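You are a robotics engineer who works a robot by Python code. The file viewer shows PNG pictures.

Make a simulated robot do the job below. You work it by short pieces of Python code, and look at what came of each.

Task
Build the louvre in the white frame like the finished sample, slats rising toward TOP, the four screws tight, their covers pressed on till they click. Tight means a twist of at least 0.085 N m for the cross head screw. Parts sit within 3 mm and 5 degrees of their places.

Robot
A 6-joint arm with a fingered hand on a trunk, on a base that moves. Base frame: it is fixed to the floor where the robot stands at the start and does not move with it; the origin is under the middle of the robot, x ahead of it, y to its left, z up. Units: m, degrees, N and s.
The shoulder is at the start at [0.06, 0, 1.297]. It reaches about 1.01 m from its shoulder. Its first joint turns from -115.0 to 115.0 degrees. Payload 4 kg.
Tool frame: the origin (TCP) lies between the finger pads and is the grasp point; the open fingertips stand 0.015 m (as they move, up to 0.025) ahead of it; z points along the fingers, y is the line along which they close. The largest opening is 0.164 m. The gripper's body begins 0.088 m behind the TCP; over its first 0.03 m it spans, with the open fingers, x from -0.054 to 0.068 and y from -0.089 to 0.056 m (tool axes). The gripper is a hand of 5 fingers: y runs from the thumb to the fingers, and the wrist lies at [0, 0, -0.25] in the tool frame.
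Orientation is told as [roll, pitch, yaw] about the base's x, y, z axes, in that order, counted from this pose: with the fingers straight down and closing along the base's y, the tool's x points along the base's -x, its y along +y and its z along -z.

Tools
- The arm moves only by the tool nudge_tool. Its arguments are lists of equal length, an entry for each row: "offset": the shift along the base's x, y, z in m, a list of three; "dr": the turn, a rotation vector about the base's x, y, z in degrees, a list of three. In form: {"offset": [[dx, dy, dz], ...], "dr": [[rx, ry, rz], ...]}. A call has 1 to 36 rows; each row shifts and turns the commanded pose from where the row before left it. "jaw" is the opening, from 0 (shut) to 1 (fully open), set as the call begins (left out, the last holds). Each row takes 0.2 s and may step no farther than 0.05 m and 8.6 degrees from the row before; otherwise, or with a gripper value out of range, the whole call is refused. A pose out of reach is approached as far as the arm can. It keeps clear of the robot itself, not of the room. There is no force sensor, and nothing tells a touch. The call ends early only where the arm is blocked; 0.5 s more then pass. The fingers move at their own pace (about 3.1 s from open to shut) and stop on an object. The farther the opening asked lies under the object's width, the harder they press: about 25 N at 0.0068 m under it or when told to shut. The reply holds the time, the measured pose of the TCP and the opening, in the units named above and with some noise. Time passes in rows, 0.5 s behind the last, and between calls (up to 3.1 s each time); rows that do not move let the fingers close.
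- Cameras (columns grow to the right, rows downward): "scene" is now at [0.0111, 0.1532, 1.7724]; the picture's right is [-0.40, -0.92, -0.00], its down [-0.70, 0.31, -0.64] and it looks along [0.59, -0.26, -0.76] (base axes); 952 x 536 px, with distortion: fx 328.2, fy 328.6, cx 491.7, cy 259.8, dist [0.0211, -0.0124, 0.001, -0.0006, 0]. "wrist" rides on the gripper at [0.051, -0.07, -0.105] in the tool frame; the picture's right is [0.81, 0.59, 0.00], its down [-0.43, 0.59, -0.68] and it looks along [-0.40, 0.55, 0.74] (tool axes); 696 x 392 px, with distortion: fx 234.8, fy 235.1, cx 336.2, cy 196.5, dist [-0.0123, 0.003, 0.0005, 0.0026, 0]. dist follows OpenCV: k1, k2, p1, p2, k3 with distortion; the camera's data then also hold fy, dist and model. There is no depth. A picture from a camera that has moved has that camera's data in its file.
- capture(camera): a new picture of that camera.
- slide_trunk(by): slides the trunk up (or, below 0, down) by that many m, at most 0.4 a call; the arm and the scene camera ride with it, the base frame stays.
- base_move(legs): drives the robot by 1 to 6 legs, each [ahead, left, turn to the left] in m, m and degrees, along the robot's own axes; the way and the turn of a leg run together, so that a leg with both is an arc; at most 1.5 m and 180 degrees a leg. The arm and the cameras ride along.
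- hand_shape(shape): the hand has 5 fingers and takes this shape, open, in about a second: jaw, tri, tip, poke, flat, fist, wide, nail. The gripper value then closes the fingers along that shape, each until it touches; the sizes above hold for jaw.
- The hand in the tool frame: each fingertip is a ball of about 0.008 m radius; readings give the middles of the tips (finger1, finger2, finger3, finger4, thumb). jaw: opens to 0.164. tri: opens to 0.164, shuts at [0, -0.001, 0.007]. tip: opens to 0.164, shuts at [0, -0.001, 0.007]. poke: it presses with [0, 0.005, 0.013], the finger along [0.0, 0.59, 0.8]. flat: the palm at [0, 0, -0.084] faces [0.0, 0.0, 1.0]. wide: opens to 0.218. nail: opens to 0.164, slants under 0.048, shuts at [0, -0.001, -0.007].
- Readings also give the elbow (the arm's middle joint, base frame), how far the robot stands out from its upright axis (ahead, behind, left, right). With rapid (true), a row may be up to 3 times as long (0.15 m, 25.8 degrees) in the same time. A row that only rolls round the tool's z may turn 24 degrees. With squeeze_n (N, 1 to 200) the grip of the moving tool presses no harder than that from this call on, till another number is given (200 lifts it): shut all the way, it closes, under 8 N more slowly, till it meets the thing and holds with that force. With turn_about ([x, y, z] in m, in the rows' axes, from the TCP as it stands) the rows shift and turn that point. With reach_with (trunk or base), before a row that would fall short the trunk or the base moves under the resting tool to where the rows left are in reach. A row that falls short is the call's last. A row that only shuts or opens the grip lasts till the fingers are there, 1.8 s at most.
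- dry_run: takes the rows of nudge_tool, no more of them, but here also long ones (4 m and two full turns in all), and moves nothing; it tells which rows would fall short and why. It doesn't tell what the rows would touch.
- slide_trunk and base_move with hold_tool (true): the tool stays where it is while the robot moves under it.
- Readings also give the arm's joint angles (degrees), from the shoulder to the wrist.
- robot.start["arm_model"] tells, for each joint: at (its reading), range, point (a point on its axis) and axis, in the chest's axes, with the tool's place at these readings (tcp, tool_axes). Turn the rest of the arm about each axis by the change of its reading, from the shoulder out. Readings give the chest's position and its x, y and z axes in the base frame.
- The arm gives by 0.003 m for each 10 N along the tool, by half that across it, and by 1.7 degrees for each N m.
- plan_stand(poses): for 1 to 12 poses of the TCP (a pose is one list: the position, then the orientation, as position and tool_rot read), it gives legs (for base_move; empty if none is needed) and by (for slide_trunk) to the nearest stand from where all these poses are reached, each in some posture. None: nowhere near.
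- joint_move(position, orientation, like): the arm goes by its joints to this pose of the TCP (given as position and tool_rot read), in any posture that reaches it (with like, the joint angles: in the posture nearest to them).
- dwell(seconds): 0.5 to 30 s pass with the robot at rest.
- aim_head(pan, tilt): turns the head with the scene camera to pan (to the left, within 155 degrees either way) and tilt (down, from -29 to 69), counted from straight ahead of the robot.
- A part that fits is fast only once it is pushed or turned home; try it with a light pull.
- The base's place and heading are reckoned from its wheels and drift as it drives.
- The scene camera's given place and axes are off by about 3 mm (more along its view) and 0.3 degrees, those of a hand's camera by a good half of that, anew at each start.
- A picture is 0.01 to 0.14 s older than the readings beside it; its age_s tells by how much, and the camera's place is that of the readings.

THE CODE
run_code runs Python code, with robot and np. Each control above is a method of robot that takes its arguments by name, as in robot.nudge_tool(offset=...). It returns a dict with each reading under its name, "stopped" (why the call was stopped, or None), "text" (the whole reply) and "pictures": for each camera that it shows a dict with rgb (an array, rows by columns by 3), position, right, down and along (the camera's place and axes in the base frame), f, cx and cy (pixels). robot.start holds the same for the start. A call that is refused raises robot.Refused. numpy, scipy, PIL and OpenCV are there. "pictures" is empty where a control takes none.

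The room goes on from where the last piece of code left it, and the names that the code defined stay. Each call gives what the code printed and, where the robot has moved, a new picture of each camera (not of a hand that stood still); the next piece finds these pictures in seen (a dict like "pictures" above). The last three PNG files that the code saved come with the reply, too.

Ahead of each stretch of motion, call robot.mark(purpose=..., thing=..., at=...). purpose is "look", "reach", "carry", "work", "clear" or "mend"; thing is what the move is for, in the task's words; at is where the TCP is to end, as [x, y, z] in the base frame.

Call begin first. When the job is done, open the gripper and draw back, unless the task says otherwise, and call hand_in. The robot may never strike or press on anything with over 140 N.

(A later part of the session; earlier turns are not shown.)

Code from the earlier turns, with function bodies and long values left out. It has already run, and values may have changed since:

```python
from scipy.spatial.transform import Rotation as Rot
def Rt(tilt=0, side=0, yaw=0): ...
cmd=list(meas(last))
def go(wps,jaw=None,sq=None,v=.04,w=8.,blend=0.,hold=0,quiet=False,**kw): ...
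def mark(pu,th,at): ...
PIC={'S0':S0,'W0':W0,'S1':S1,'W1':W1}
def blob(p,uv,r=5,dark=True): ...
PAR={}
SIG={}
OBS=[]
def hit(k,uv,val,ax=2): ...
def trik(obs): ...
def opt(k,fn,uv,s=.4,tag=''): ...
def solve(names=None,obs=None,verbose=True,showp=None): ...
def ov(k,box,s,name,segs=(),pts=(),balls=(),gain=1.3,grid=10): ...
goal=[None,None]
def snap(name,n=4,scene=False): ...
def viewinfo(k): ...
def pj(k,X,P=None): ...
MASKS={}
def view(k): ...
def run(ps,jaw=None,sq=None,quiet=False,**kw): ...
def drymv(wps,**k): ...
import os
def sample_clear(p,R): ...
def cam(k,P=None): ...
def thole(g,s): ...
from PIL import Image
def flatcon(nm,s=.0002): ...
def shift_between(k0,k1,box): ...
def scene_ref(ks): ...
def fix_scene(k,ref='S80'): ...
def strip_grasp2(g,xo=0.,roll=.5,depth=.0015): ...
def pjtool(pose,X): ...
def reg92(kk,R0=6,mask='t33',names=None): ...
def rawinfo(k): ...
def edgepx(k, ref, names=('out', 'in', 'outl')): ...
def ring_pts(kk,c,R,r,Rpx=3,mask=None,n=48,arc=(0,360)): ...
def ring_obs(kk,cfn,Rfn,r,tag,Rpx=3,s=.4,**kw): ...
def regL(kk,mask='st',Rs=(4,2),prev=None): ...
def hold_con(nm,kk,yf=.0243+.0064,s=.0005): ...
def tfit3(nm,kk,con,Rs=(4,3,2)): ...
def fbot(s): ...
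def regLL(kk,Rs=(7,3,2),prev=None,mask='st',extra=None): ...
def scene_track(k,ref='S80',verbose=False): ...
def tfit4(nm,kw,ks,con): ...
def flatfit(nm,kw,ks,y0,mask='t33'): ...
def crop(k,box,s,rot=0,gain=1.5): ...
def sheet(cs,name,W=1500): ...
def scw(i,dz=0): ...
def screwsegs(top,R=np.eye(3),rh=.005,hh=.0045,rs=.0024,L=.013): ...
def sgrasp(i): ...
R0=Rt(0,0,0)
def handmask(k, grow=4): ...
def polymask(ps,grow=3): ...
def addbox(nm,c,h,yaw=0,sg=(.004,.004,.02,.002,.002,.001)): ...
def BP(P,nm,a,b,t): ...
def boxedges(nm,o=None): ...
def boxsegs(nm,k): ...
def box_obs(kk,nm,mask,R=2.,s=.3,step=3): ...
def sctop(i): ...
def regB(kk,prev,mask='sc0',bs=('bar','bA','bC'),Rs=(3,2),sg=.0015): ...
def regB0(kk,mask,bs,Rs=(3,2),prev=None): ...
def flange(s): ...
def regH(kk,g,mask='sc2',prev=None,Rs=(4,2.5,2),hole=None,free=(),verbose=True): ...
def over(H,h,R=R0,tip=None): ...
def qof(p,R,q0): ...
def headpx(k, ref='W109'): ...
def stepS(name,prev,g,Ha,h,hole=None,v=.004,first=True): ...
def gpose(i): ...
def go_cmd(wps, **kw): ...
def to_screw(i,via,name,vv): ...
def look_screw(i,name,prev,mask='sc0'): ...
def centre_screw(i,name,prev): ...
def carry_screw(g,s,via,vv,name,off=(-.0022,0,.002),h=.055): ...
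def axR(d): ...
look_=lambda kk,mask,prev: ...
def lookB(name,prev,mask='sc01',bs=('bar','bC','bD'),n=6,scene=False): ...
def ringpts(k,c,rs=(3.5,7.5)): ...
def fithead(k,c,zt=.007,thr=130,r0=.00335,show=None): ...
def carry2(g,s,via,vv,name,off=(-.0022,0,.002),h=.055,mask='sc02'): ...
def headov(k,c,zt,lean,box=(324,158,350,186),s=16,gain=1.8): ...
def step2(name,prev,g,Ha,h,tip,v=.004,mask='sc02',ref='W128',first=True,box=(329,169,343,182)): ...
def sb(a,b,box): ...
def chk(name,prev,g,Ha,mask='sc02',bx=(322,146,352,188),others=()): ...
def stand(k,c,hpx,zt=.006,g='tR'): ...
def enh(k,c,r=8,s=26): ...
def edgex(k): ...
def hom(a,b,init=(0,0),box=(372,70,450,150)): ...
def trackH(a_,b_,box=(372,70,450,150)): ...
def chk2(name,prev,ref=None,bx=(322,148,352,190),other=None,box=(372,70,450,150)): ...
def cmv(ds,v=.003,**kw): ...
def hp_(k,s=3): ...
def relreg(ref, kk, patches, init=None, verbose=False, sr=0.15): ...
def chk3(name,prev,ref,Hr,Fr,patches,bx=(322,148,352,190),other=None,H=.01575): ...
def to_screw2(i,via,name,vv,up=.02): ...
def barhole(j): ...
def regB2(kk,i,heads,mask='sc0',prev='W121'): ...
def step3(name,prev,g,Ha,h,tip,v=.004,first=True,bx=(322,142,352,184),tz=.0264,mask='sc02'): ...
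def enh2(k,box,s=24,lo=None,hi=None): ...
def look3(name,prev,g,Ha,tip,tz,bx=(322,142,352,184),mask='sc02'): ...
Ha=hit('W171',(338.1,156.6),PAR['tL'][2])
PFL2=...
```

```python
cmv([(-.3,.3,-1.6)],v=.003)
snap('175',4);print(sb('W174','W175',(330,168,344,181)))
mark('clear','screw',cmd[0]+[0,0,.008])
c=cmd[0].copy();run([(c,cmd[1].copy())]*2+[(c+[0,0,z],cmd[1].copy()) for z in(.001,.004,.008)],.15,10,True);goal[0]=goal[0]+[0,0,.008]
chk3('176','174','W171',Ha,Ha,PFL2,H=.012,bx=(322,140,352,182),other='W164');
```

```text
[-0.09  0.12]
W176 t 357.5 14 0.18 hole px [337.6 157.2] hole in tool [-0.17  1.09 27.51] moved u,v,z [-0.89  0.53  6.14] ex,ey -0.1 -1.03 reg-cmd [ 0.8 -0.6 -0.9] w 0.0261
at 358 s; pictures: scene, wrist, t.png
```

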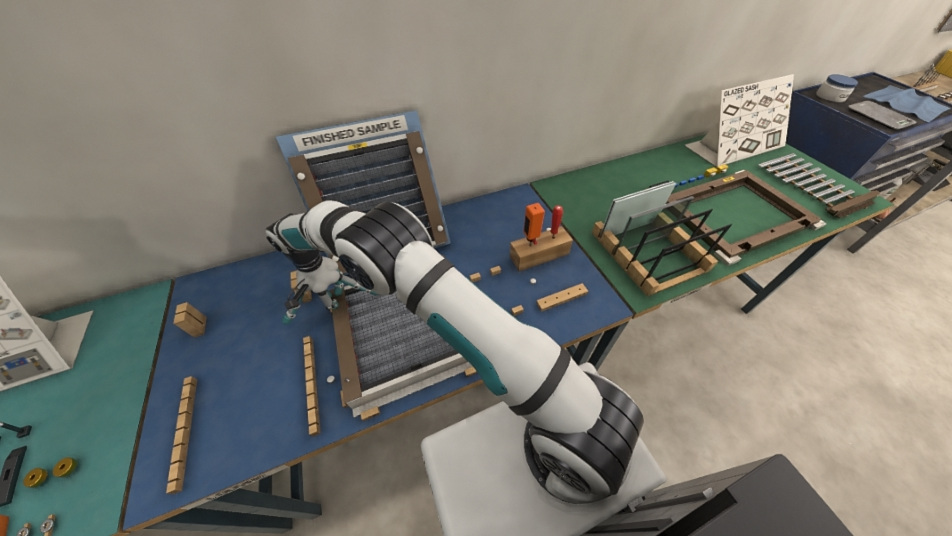

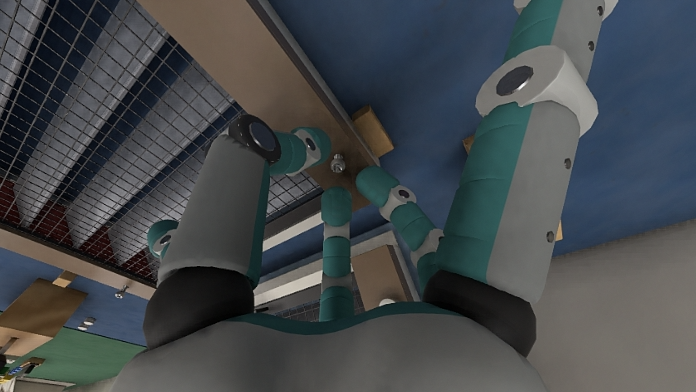

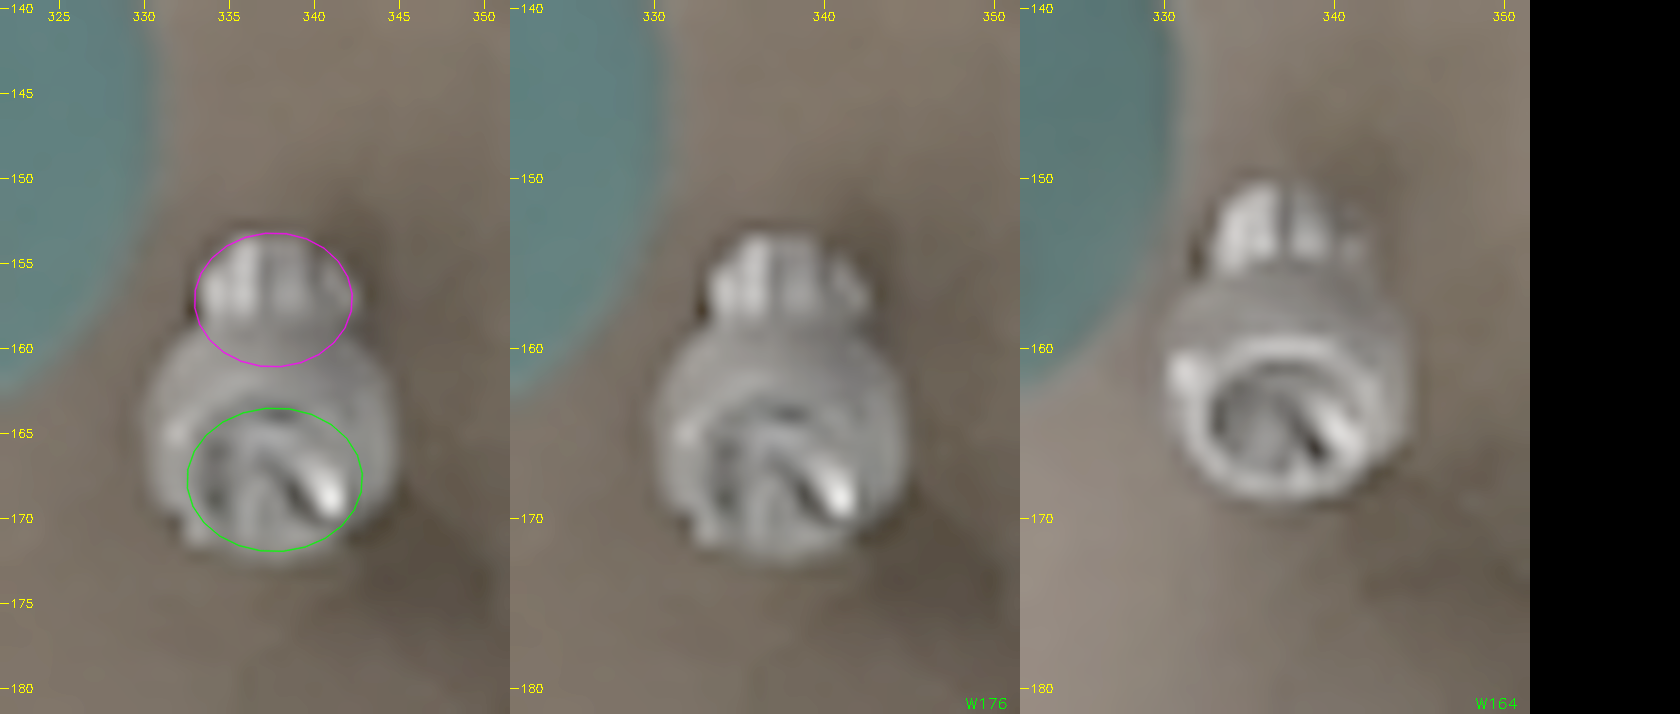

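```python
Dc=np.array([.072,-.44,.99]);out=[]
for k in PIC:
    try:
        o,Rc=cam(k);q=(Dc-o)@Rc
        if q[2]<.03: continue
        uv=pj(k,Dc)[0];W_,H_=PIC[k]['rgb'].shape[1::-1]
        if -30<uv[0]<W_+30 and -30<uv[1]<H_+30 and abs(q[0]/q[2])<1.8 and abs(q[1]/q[2])<1.1 and k[0]=='W': out.append((k,np.round(uv).tolist(),round(np.linalg.norm(Dc-o),2)))
    except Exception: pass
print(out)
sheet([crop('W128',(0,230,150,392),4,gain=1.4),crop('W168',(530,270,696,392),5,gain=1.4),crop('W80',(540,250,696,392),4,gain=1.4),crop('S157',(505,195,580,275),8,gain=1.2),crop('W74',(0,0,696,392),1,gain=1.4)],'t.png',1680)
```

```text
[('W1', [189.0, 182.0], np.float64(0.43)), ('W2', [224.0, 207.0], np.float64(0.39)), ('W3', [158.0, 319.0], np.float64(0.49)), ('W4', [23.0, 361.0], np.float64(0.81)), ('W7', [592.0, 356.0], np.float64(0.38)), ('W8', [625.0, 395.0], np.float64(0.37)), ('W9', [637.0, 410.0], np.float64(0.37)), ('W26', [116.0, 391.0], np.float64(0.55)), ('W27', [111.0, 398.0], np.float64(0.55)), ('W38', [51.0, 407.0], np.float64(0.51)), ('W44', [21.0, 395.0], np.float64(0.5)), ('W50', [8.0, 371.0], np.float64(0.5)), ('W51', [-8.0, 369.0], np.float64(0.5)), ('W52', [-29.0, 396.0], np.float64(0.49)), ('W56', [-13.0, 343.0], np.float64(0.5)), ('W67', [222.0, 294.0], np.float64(0.35)), ('W73', [98.0, 182.0], np.float64(0.59)), ('W74', [96.0, 191.0], np.float64(0.59)), ('W75', [102.0, 197.0], np.float64(0.58)), ('W80', [667.0, 406.0], np.float64(0.26)), ('W96', [582.0, 387.0], np.float64(0.67)), ('W97', [584.0, 386.0], np.float64(0.67)), ('W98', [565.0, 357.0], np.float64(0.68)), ('W99', [557.0, 344.0], np.float64(0.68)), ('W100', [557.0, 344.0], np.float64(0.68)), ('W101', [576.0, 357.0], np.float64(0.67)), ('W102', [420.0, 387.0], np.float64(0.27)), ('W107', [423.0,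 416.0], np.float64(0.27)), ('W108', [263.0, 381.0], np.float64(0.44)), ('W109', [256.0, 392.0], np.float64(0.43)), ('W110', [256.0, 397.0], np.float64(0.44)), ('W111', [255.0, 402.0], np.float64(0.43)), ('W112', [255.0, 406.0], np.float64(0.43)), ('W113', [254.0, 411.0], np.float64(0.43)), ('W114', [255.0, 405.0], np.float64(0.43)), ('W118', [56.0, 329.0], np.float64(0.34)), ('W119', [468.0, 374.0], np.float64(0.26)), ('W120', [471.0, 378.0], np.float64(0.26)), ('W128', [55.0, 327.0], np.float64(0.34)), ('W129', [24.0, 369.0], np.float64(0.34)), ('W130', [18.0, 371.0], np.float64(0.34)), ('W131', [16.0, 374.0], np.float64(0.34)), ('W132', [16.0, 374.0], np.float64(0.34)), ('W133', [26.0, 375.0], np.float64(0.34)), ('W134', [19.0, 377.0], np.float64(0.34)), ('W135', [13.0, 383.0], np.float64(0.34)), ('W136', [15.0, 385.0], np.float64(0.33)), ('W137', [9.0, 381.0], np.float64(0.34)), ('W138', [11.0, 380.0], np.float64(0.34)), ('W139', [12.0, 382.0], np.float64(0.34)), ('W140', [17.0, 385.0], np.float64(0.33)), ('W141', [19.0, 380.0], np.float64(0.34)), ('W142', [21.0, 381.0], np.float64(0.34)), ('W143', [18.0, 377.0], np.float64(0.34)), ('W144', [21.0, 376.0], np.float64(0.33)), ('W145', [20.0, 381.0], np.float64(0.33)), ('W146', [10.0, 387.0], np.float64(0.34)), ('W147', [11.0, 388.0], np.float64(0.33)), ('W148', [10.0, 388.0], np.float64(0.33)), ('W149', [8.0, 388.0], np.float64(0.33)), ('W150', [10.0, 389.0], np.float64(0.33)), ('W151', [13.0, 387.0], np.float64(0.33)), ('W152', [20.0, 379.0], np.float64(0.34)), ('W157', [154.0, 395.0], np.float64(0.71)), ('W158', [143.0, 412.0], np.float64(0.71)), ('W159', [145.0, 415.0], np.float64(0.71)), ('W160', [145.0, 415.0], np.float64(0.71)), ('W161', [143.0, 415.0], np.float64(0.71)), ('W162', [142.0, 418.0], np.float64(0.71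)), ('W163', [140.0, 420.0], np.float64(0.71)), ('W164', [143.0, 414.0], np.float64(0.71)), ('W169', [-20.0, 374.0], np.float64(0.65)), ('W170', [-20.0, 374.0], np.float64(0.65))]
at 358 s; pictures: t.png
```

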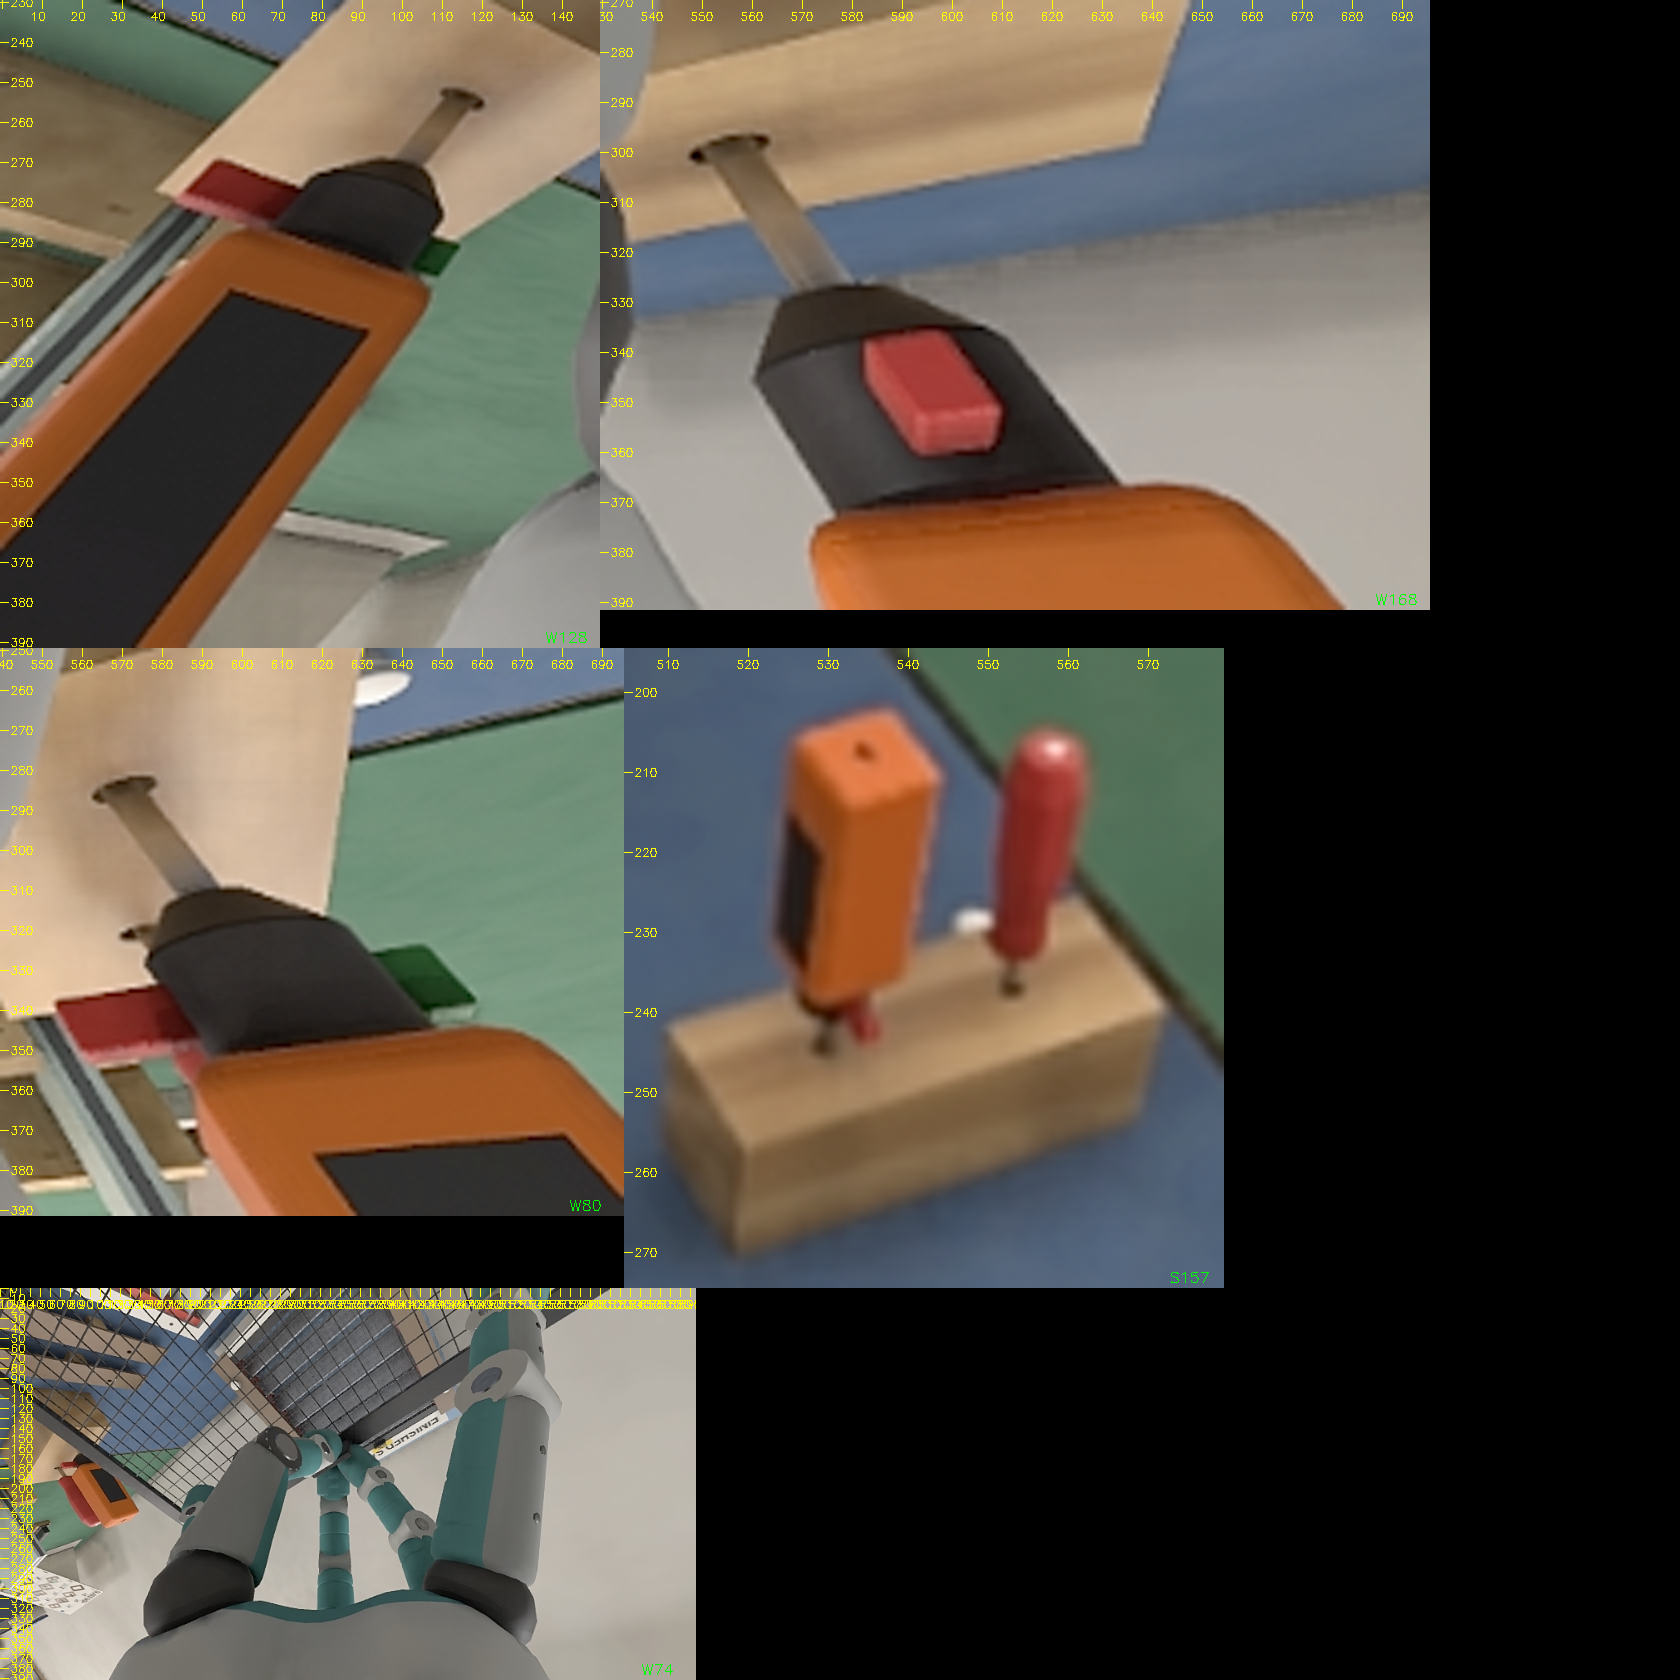

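```python
for k in('W128','W80','W168','W165','W118','W149','W74','W67','W1','W2','W3'):
    try: print(k,np.round(cam(k)[0],3),'v'+k in PAR,end='; ')
    except Exception as e: print(k,e)
print()
for nm,obs in dict(hole=[('W128',(115,254.5)),('W80',(571,284.5)),('W168',(555.6,299))],redb=[('W128',(55,269.5)),('W80',(553.5,339.5))],redt=[('W128',(45,278.5)),('W80',(559,350.5))],grb=[('W128',(114.5,291)),('W80',(647,324))],grt=[('W128',(110.5,298)),('W80',(658.5,339))],padn=[('W128',(57.3,302)),('W80',(618,376))],padf=[('W128',(92,312.5)),('W80',(681,371.5))]).items():
    X,r=trik(obs);print(nm,np.round(X*1e3,1),r)
sheet([crop('W74',(45,155,150,255),6,gain=1.4),crop('W1',(150,140,230,225),7,gain=1.4),crop('W2',(180,160,270,250),6,gain=1.4),crop('W67',(170,230,280,350),5,gain=1.4),crop('W3',(120,270,200,370),6,gain=1.4),crop('W98',(520,310,610,392),6,gain=1.4)],'t.png',1760)
```

```text
W128 [ 0.038 -0.11   1.06 ] True; W80 [ 0.025 -0.181  1.017] True; W168 [-0.18  -0.467  1.   ] True; W165 [-0.18  -0.468  0.992] True; W118 [ 0.033 -0.108  1.06 ] True; W149 [ 0.037 -0.11   1.02 ] True; W74 [-0.178  0.049  1.194] True; W67 [-0.097 -0.153  1.095] True; W1 [-0.246 -0.494  1.27 ] True; W2 [-0.175 -0.269  1.237] True; W3 [-0.08   0.011  1.126] True; 
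hole [  71.9 -434.8  917.5] [0.7, 0.8, 0.2]
redb [  40.8 -433.9  951. ] [1.6, 1.6]
redt [  40.7 -452.9  954. ] [1.1, 1.1]
grb [  93.1 -437.7  950.1] [0.6, 0.6]
grt [  92.8 -437.   958.2] [1.8, 1.8]
padn [  58.7 -419.1  977.9] [0.9, 0.9]
padf [  84.9 -419.8  978.2] [0.9, 0.9]
at 358 s; pictures: t.png
```

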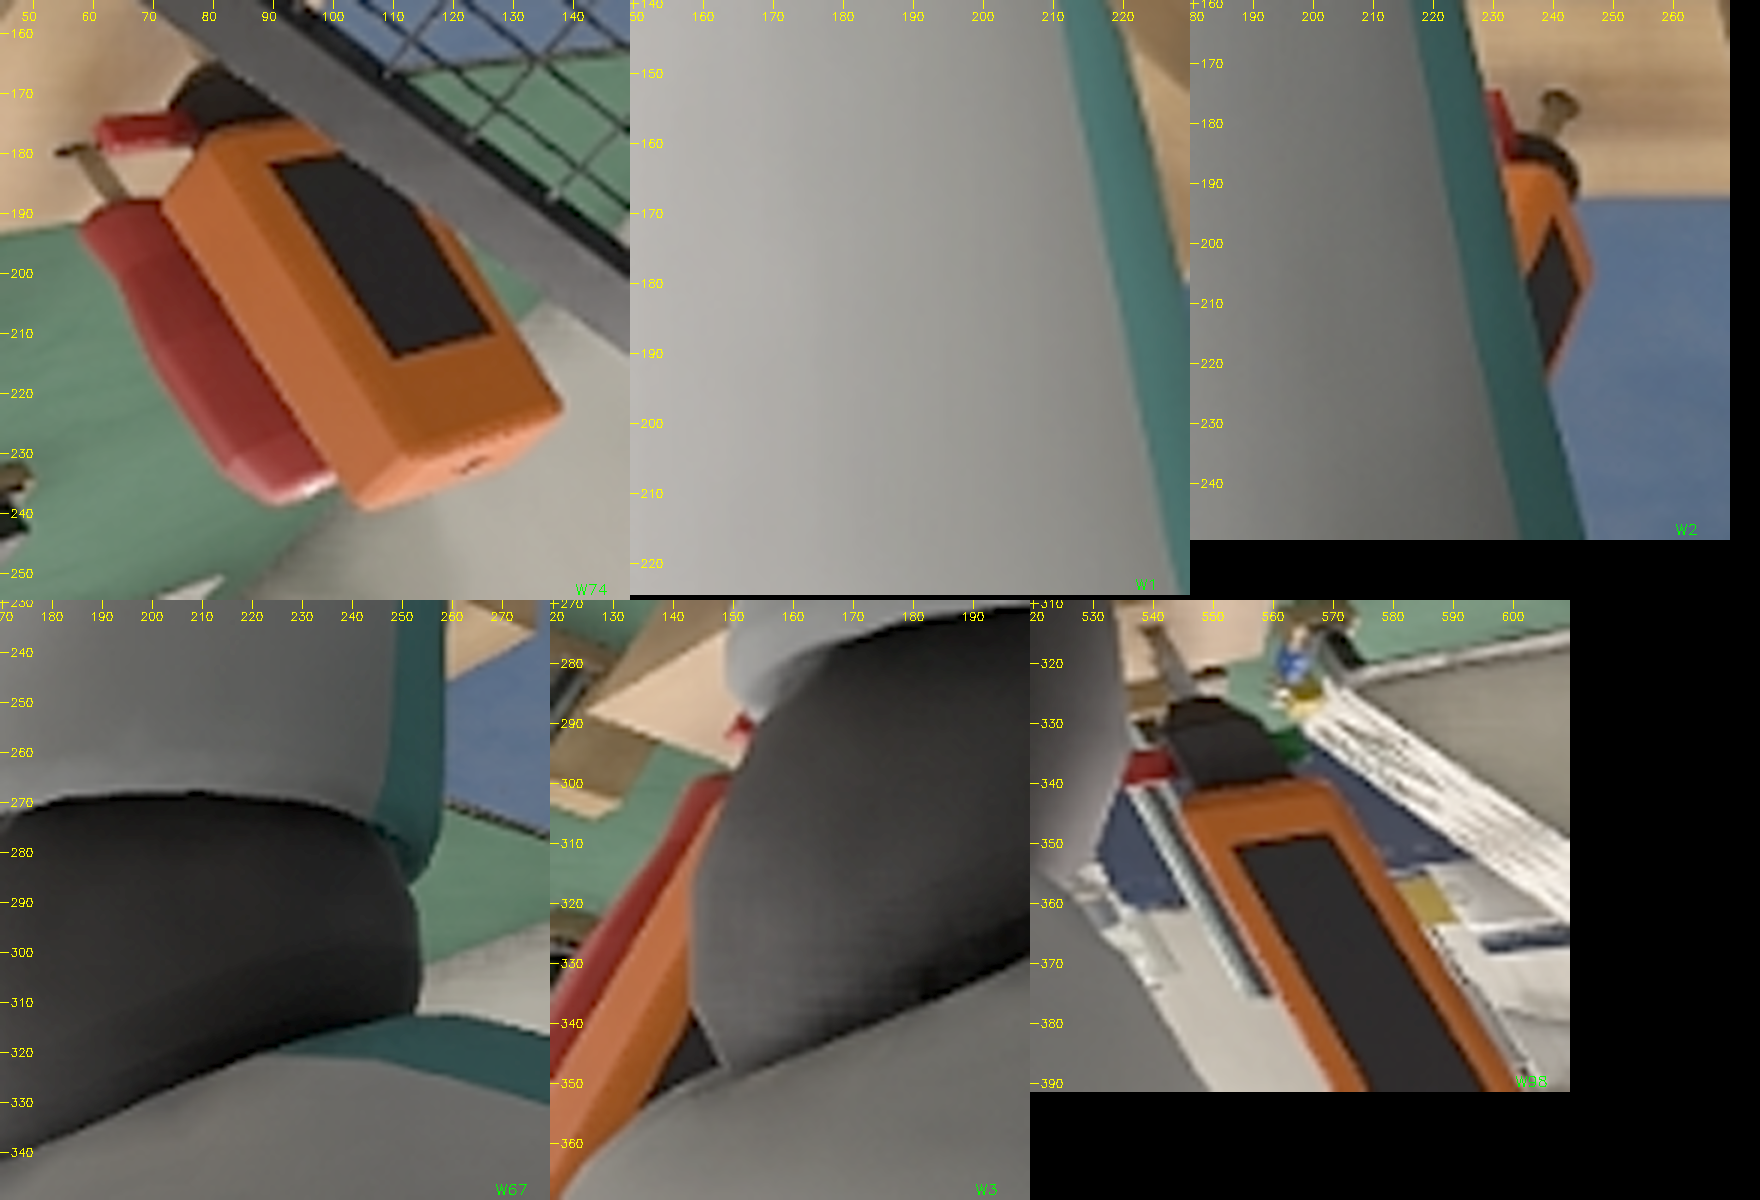

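```python
def dsegs(x,R=None,p=None):
    # x: u,v,yaw,hu,hv,zb,zt
    u,v,ps,hu,hv,zb,zt=x[:7];Q=Rot.from_euler('z',ps).as_matrix();C=lambda a,b,z:np.array([u,v,0])+Q@np.array([a*hu,b*hv,0])+[0,0,z];S=[]
    cs=[(-1,-1),(1,-1),(1,1),(-1,1)]
    for i in range(4):
        a,b=cs[i];c,d=cs[(i+1)%4];S+=[(C(a,b,zb),C(c,d,zb)),(C(a,b,zt),C(c,d,zt)),(C(a,b,zb),C(a,b,zt))]
    return S
x=np.array([.072,-.437,0,.019,.018,.967,1.07])
def dshow(x):
    cs=[]
    for k,bx,s in(('W74',(45,155,150,255),6),('W128',(0,230,150,392),4),('W168',(530,270,696,392),4),('S157',(505,195,580,275),8),('W80',(540,250,696,392),4),('W98',(520,310,610,392),6)):
        ov(k,bx,s,'a.png',segs=dsegs(x)+[(np.r_[x[:2],.9175],np.r_[x[:2],x[6]],(255,0,255))],grid=20,gain=1.3);cs.append(np.array(Image.open('a.png')))
    sheet(cs,'t.png',1900);os.remove('a.png')
X,r=trik([('W74',(122.7,232)),('S157',(534.6,207.4))]);print('usb',np.round(X*1e3,1),r)
X2,r=trik([('W74',(57.5,179.5)),('S157',(553,237)),('W80',(574,320.5))]);print('red hole',np.round(X2*1e3,1),r)
X3,r=trik([('W74',(96.5,235.5)),('S157',(558.5,207))]);print('red top',np.round(X3*1e3,1),r)
print(np.round(hit('S157',(529.5,244.3),.9175)*1e3,1))
dshow(np.r_[x[:6],X[2]])
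```

```text
usb [  69.7 -434.4 1076.1] [0.2, 0.2]
red hole [  70.6 -521.2  918.5] [1.5, 0.8, 2.3]
red top [  73.7 -520.1 1045.3] [0.1, 0.1]
[  74.  -436.7  917.5]
at 358 s; pictures: t.png
```

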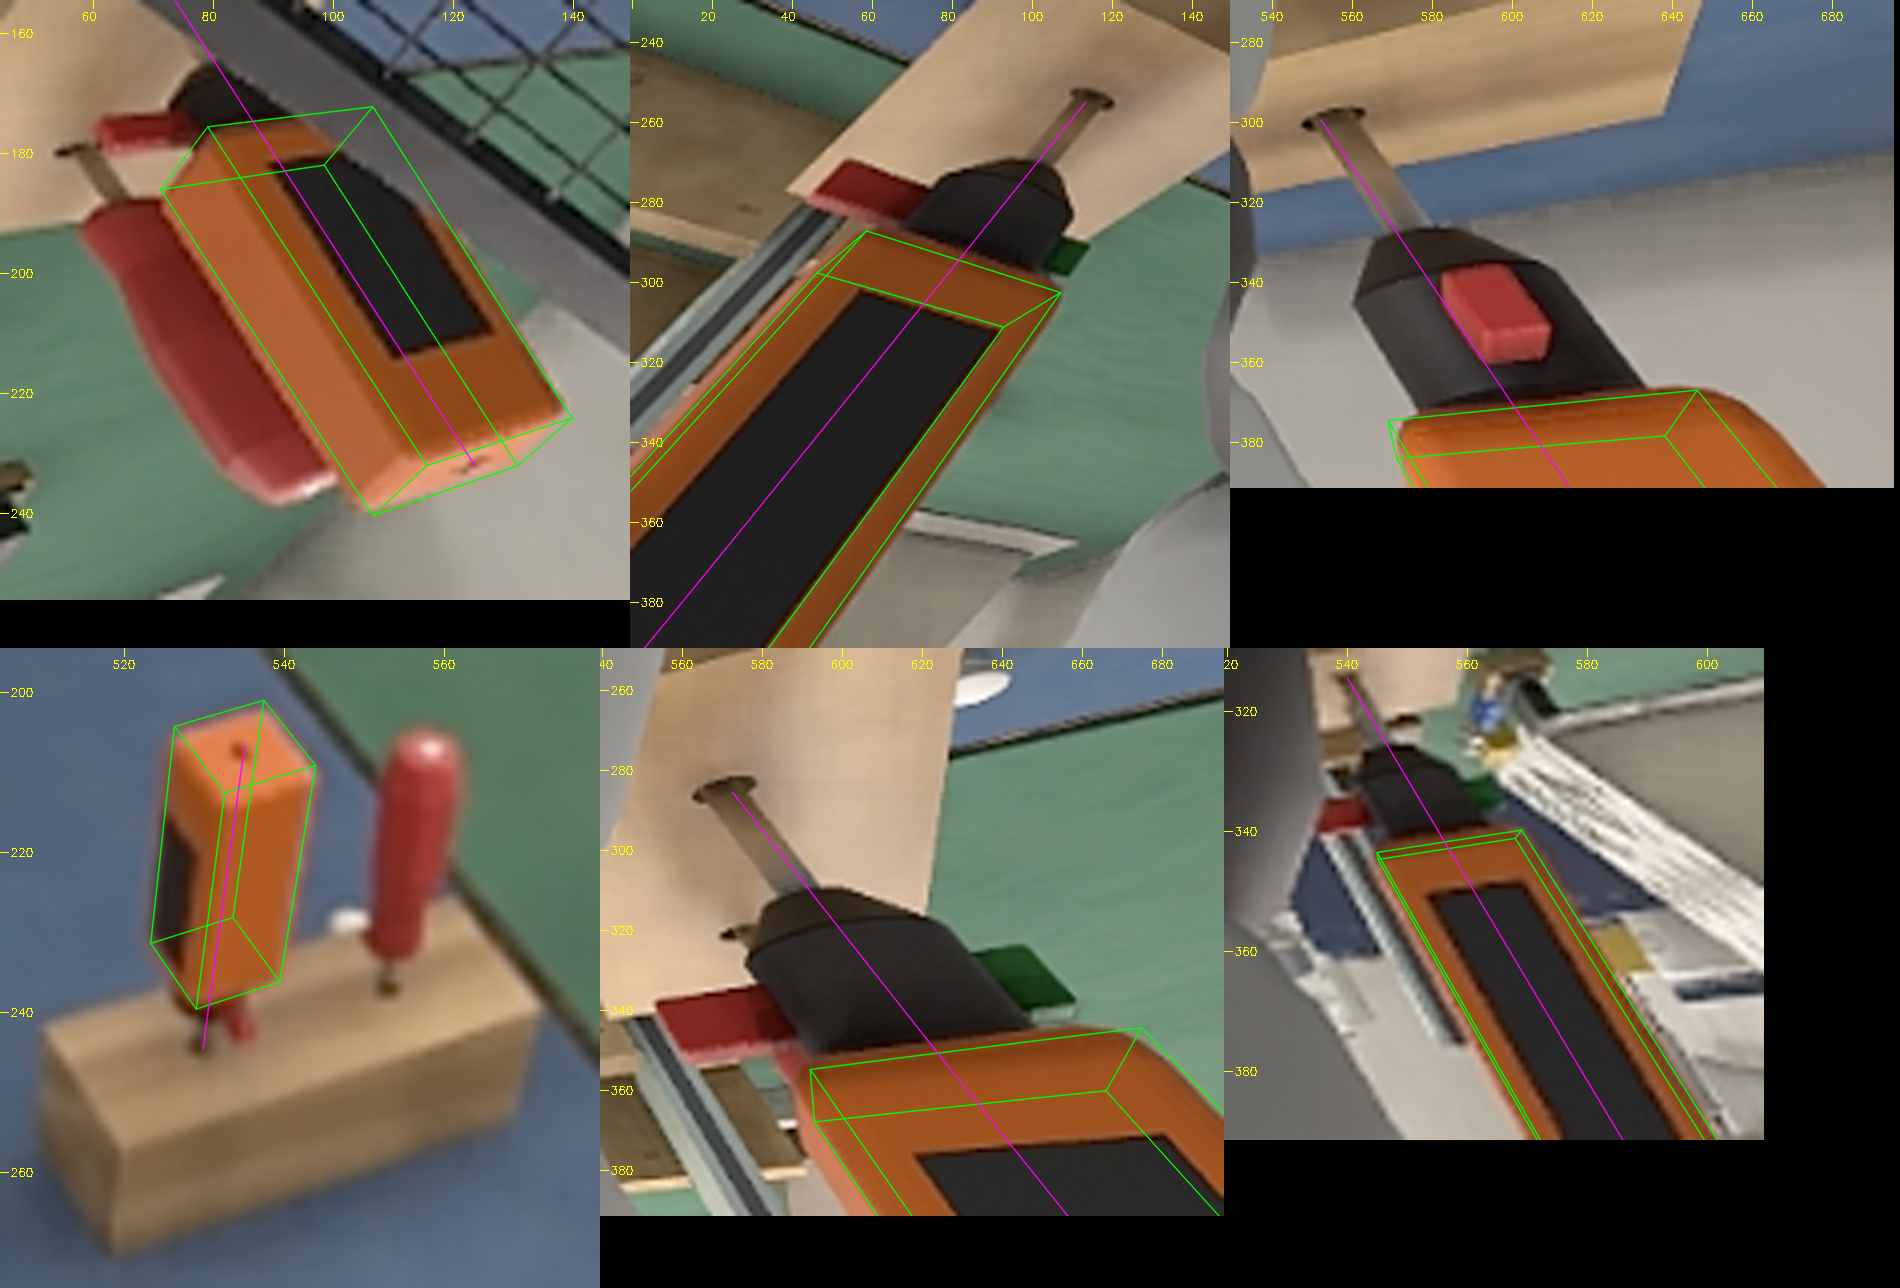

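```python
RD=Rt(0,0,-90);print(np.round(RD,2))
DR=np.array([.0715,-.4355,0.]);ZD=.996
c=cmd[0].copy()
wps=[(c+[0,0,.012],R0),(np.array([.085,.11,.985]),Rt(0,0,-8)),(np.array([.06,-.27,1.12]),Rt(0,0,-70)),(DR+[-.002,0,1.125],RD)]
for p_,R_ in wps: print(sample_clear(p_,R_))
print(drymv(wps+[(DR+[0,0,ZD],RD),(DR+[0,0,ZD+.08],RD)]+[(thole(g,s)(PAR)+[0,0,h],RD) for g,s in(('tR',1),('tR',-1),('tL',1),('tL',-1)) for h in(.18,.11,.18)]))
for g,s in(('tR',1),('tL',-1)): print(sample_clear(thole(g,s)(PAR)+[0,0,.11],RD))
```

```text
[[ 1.  0.  0.]
 [ 0. -1.  0.]
 [ 0.  0. -1.]]
[ 77.  86. 108. 138. 171.]
[116. 125. 147. 177. 210.]
[206. 221. 243. 267. 300.]
[212. 230. 252. 273. 306.]
rows 64 maxerr 0.0 min [-45.  -2.  60.   0.  38.  31.] max [ 24.  60. 137.   0.  71. 136.] step [ 6.  7. 11.  0.  7.  6.] end [-31.  49.  60.   0.  71. 121.]
every row is in reach
None
[124. 142. 164. 185. 218.]
[122. 140. 162. 183. 216.]
at 358 s; pictures: scene, wrist
```

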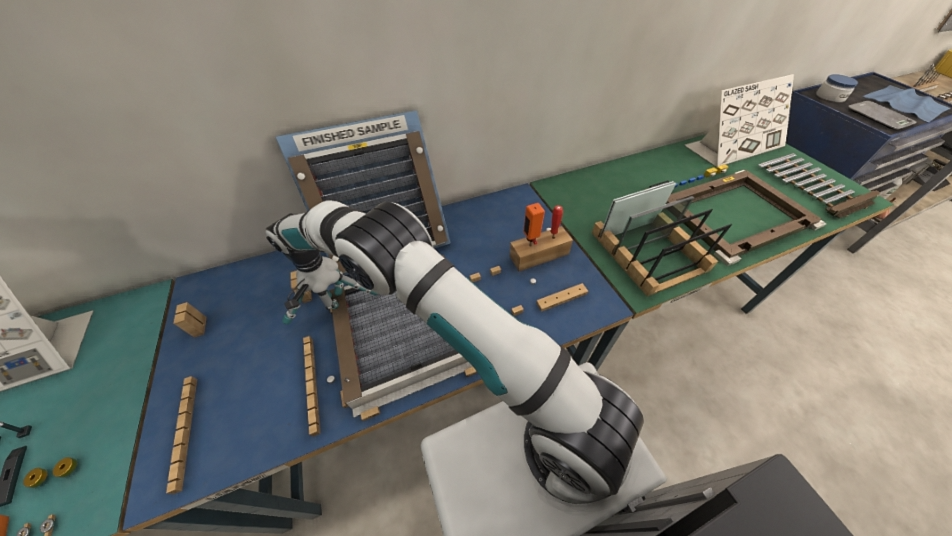

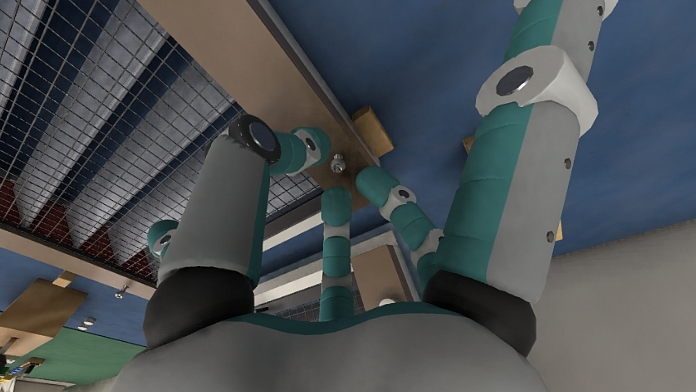

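```python
mark('reach','driver',DR+[0,0,ZD])
go_cmd(wps,v=[.015,.04,.048,.035],w=8.,jaw=1.,sq=25,blend=.7)
r=robot.hand_shape(shape='jaw');last=r
print(last['text'])
snap('177',10);view('W177');PAR['vW177'][:]=[.0012,.0003,.0008,0,0,0]
xD=np.array([.0715,-.4355,0,.02,.0195,.966,1.076])
ov('W177',(0,0,696,392),2.2,'w.png',segs=dsegs(xD)+boxsegs('bD','W177')+boxsegs('bar','W177'),grid=50,gain=1.3)
```

```text
clock: 362.9
position: [0.6932, -0.7441, 1.1265]
tool_rot: [0.1, 0.0, 174.4]
gripper_width: 0.1639
shape: jaw
fingertips: [[0.0827, -0.0273, 0.0102], [0.0535, 0.0739, 0.0076], [-0.0533, 0.0729, 0.0076], [-0.0824, -0.0266, 0.0101], [-0.0004, -0.0897, 0.0074]]
joint angles: [23.6, 30.2, 0.0, 83.8, 0.0, 66.0, 66.5]
elbow: [0.3544, -0.5572, 1.5043]
trunk travel left (down, up): [-0.748, 0.242]
robot x, y, heading: [0.1133, -0.4504, -5.5]
stands out: [0.704, 0.333, 0.308, 0.324]
chest position: [0.112, -0.4477, 1.2205]
chest axes: [[0.9954, -0.0954, -0.0016], [0.0954, 0.9954, 0.0], [0.0016, -0.0002, 1.0]]
head pan, tilt: [-23.6, 49.9]
at 363 s; pictures: scene, wrist, w.png
```

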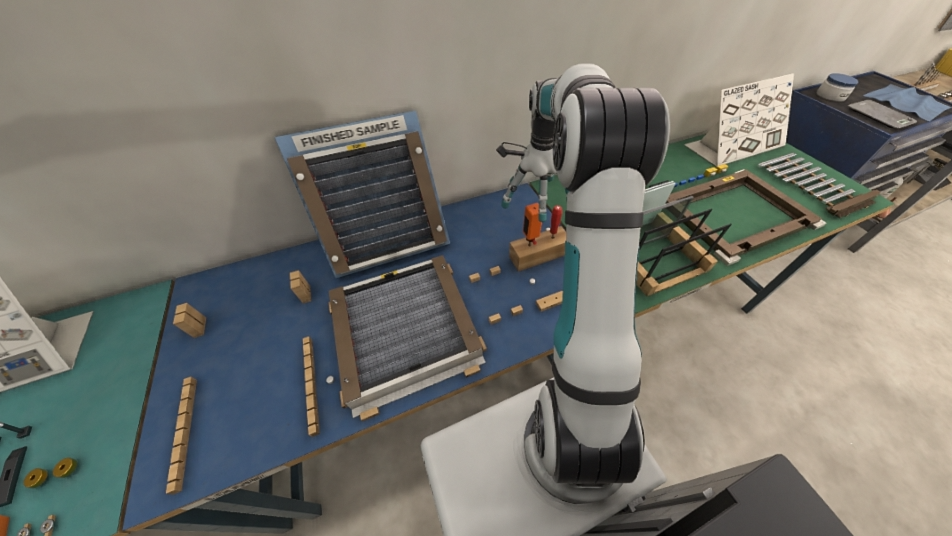

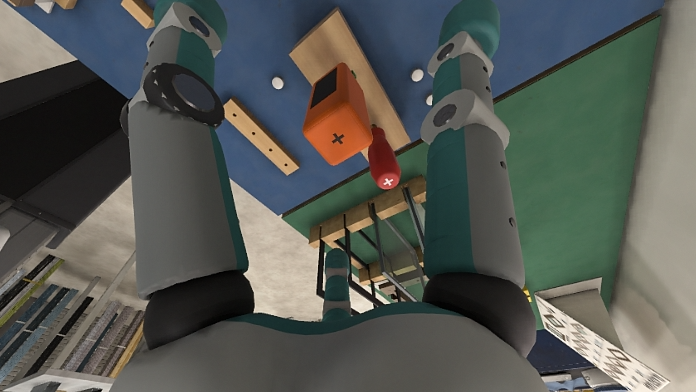

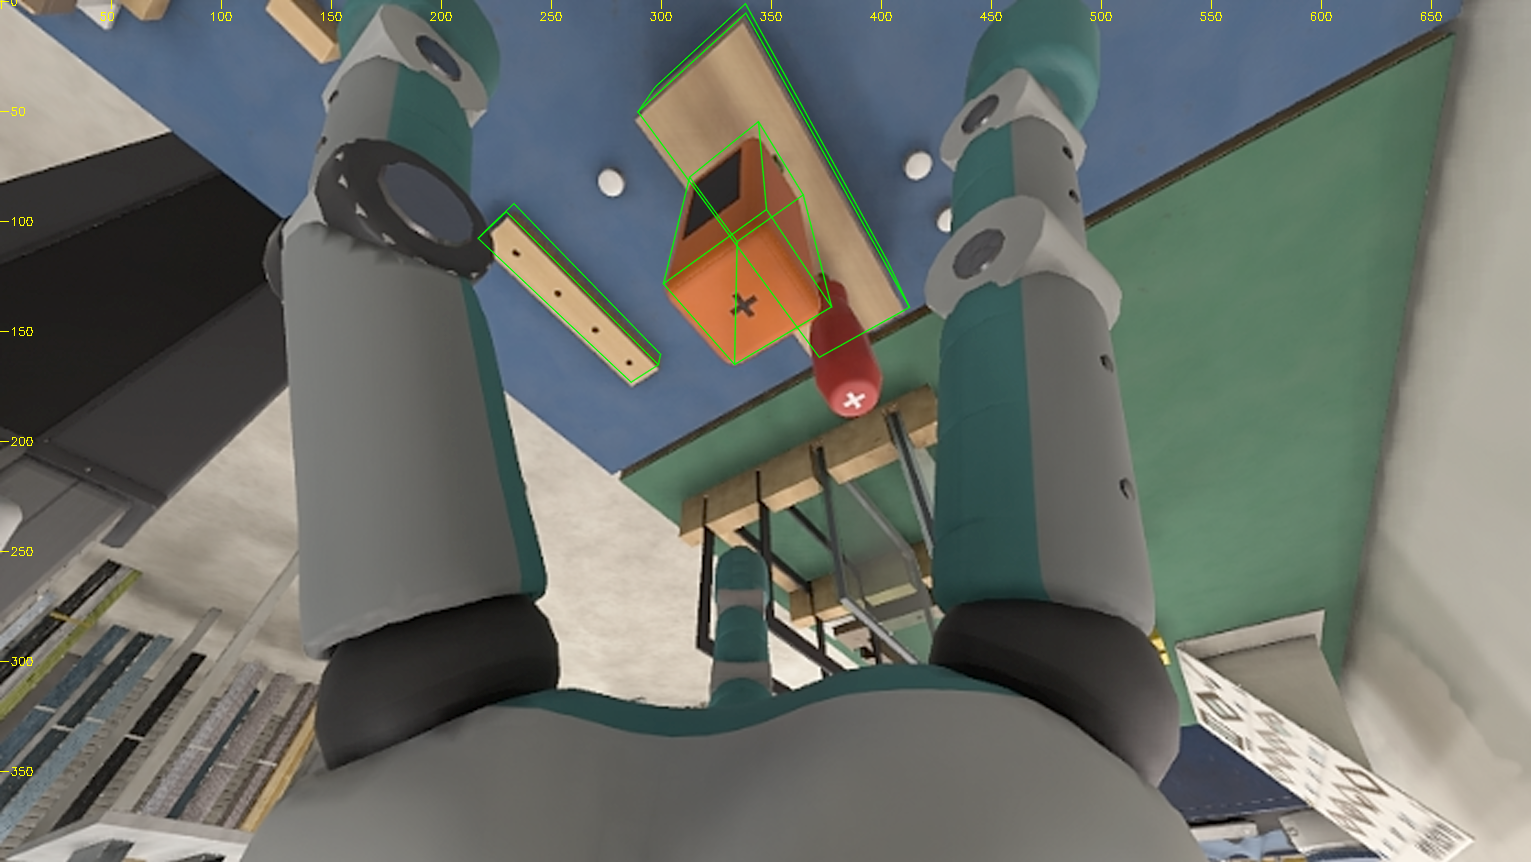

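```python
kk='W177';MASKS['jo']=polymask([[(120,0),(230,0),(228,130),(258,280),(258,315),(415,300),(418,130),(428,0),(505,0),(540,330),(540,392),(110,392)],[(320,245),(353,245),(353,325),(320,325)],[(296,55),(352,55),(380,115),(405,195),(370,195),(330,170),(296,135)]]) if True else None
OBS[:]=[o for o in OBS if o[1]!=kk]
for j,uv in enumerate([(233.8,114.6),(253,133),(270,149.6),(285.5,164.6)]):
    b=blob(PIC[kk],uv,4);opt(kk,barhole(j),np.array(b),.2,'bh')
SIG['v'+kk]=(PAR['v'+kk].copy(),np.r_[[.002]*3,np.radians([.2]*3)])
solve(['v'+kk],[o for o in OBS if o[1]==kk],verbose=False)
box_obs(kk,'bD',MASKS['jo'],R=3,s=.5);box_obs(kk,'bar',MASKS['jo'],R=2,s=.5)
solve(['v'+kk],[o for o in OBS if o[1]==kk])
p,R=viewinfo(kk);print(np.round(p,4),'reg-cmd',np.round((p-cmd[0])*1e3,1),np.round(Rot.from_matrix(R@RD.T).as_rotvec(degrees=True),2))
X,r=trik([('W74',(122.7,232)),('S157',(534.6,207.4)),(kk,(337.4,138.3))]);print('cross',np.round(X*1e3,1),r,'in tool',np.round(R.T@(X-p)*1e3,1))
ov(kk,(215,0,445,200),7,'w.png',segs=dsegs(np.r_[X[:2],xD[2:6],X[2]])+boxsegs('bD','W177')+boxsegs('bar','W177'),grid=10,gain=1.3)
```

```text
vW177 [ 2.4  0.9 -3.9  8.1  0.7 -1. ] +- [1.  1.  0.6 2.5 2.1 1.7]
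W177 bbD -0.4/0.6 | W177 bbD -1.4/0.1 | W177 bbD -1.5/0.1 | W177 bbD 2.0/0.1 | W177 bbD 0.7/0.3 | W177 bbar 0.5/0.1
[ 0.0704 -0.4356  1.1289] reg-cmd [ 0.9 -0.1  3.9] [ 0.36 -0.25  0.25]
cross [  70.4 -435.6 1075.7] [0.2, 0.9, 0.8] in tool [-0.2  0.3 53.2]
at 363 s; pictures: w.png
```

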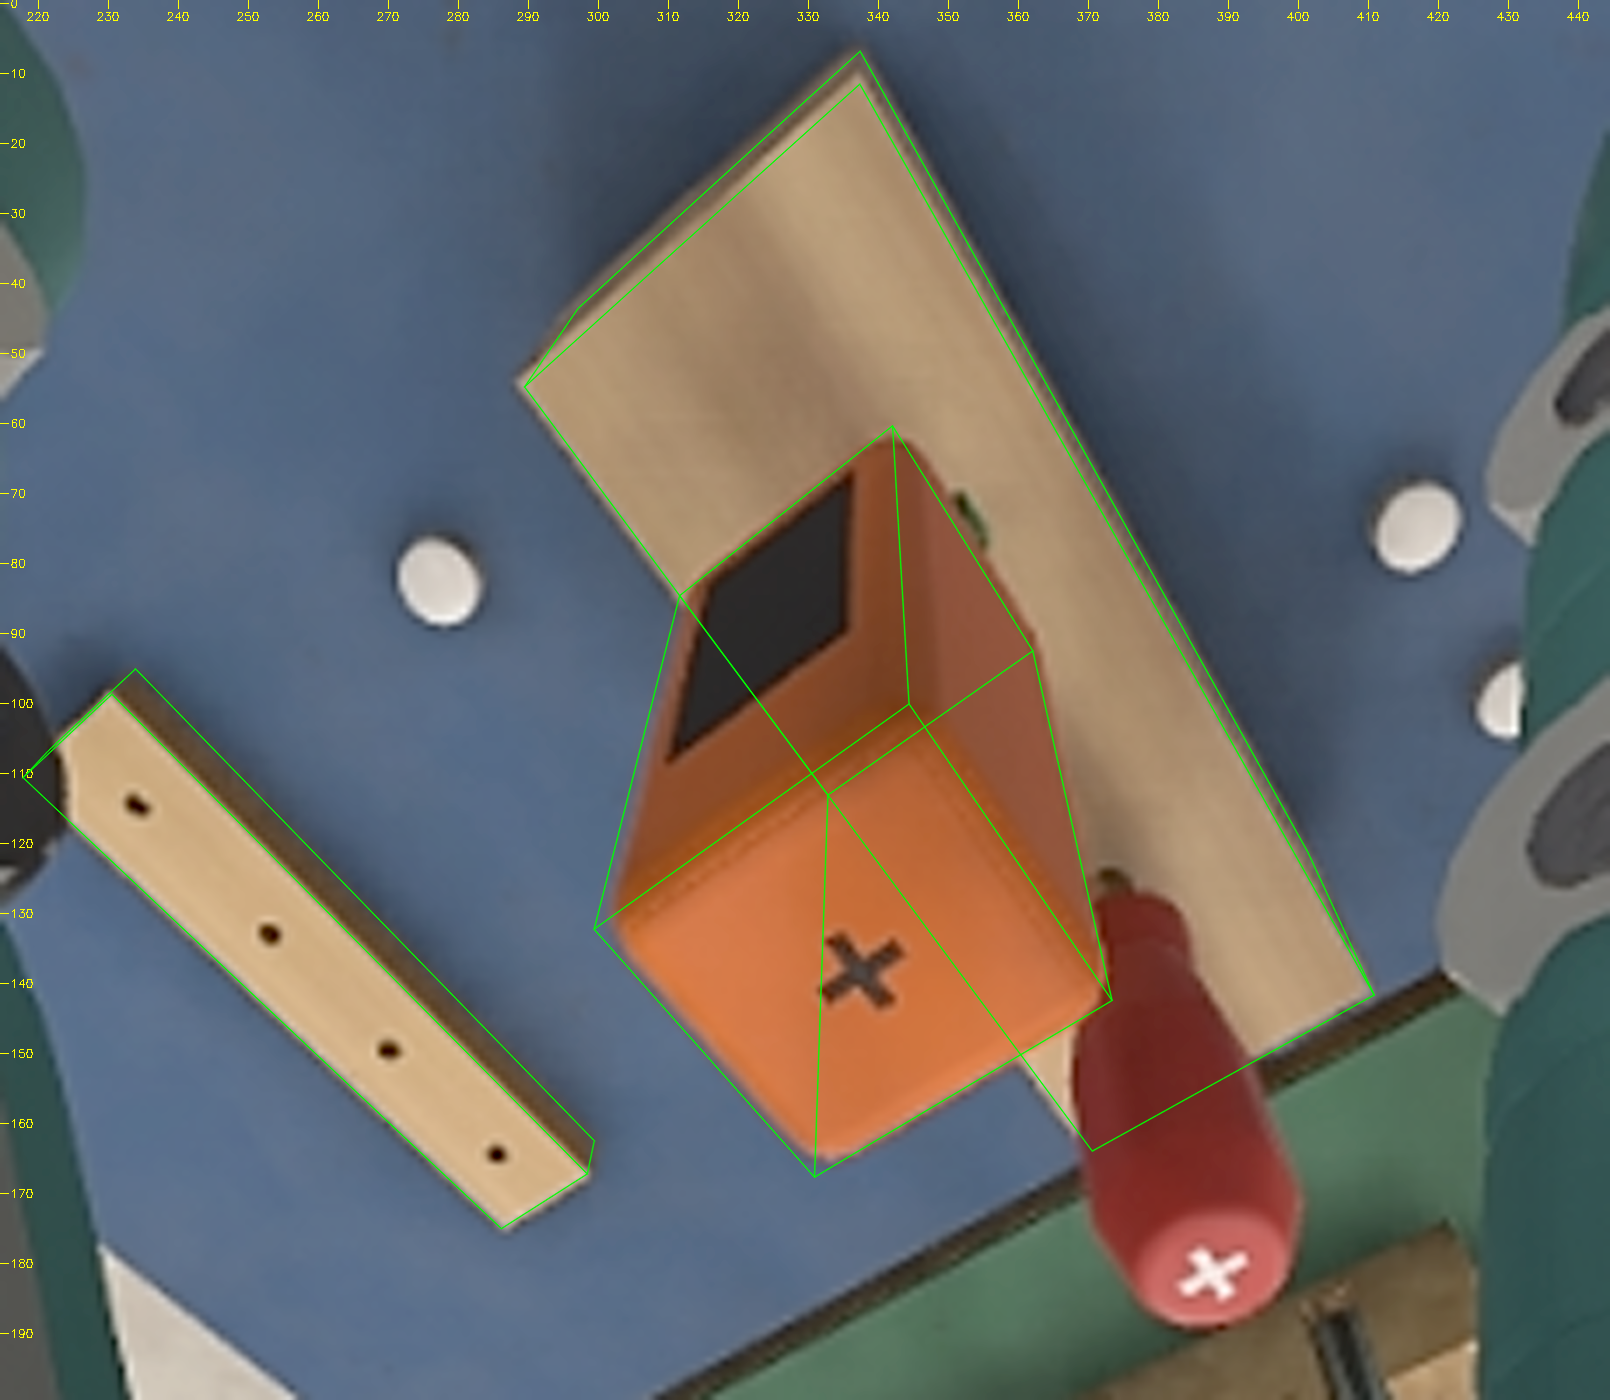

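```python
c=cmd[0].copy();t=np.r_[c[:2]+[.0005,.0001],ZD]
go([(np.r_[t[:2],ZD+.02],cmd[1].copy()),(t,cmd[1].copy())],.42,25,[.016,.008],8.,.7,0,quiet=True);goal[0]=t.copy()
snap('178',8);view('W178');PAR['vW178']=PAR['vW177']*.5
print(last['gripper_width'],last['fingertips'],last['stopped'],np.round(rawinfo('W178')[0],4))
ov('W178',(0,0,696,392),2.2,'w.png',segs=dsegs(xD)+boxsegs('bD','W178'),grid=50,gain=1.3)
```

```text
0.0695 [[0.0387, -0.0135, 0.007], [0.0246, 0.0329, 0.0058], [-0.0246, 0.0334, 0.0061], [-0.0393, -0.0126, 0.0059], [0.0, -0.0434, 0.0058]] None [ 0.0681 -0.4357  0.9966]
at 366 s; pictures: scene, wrist, w.png
```

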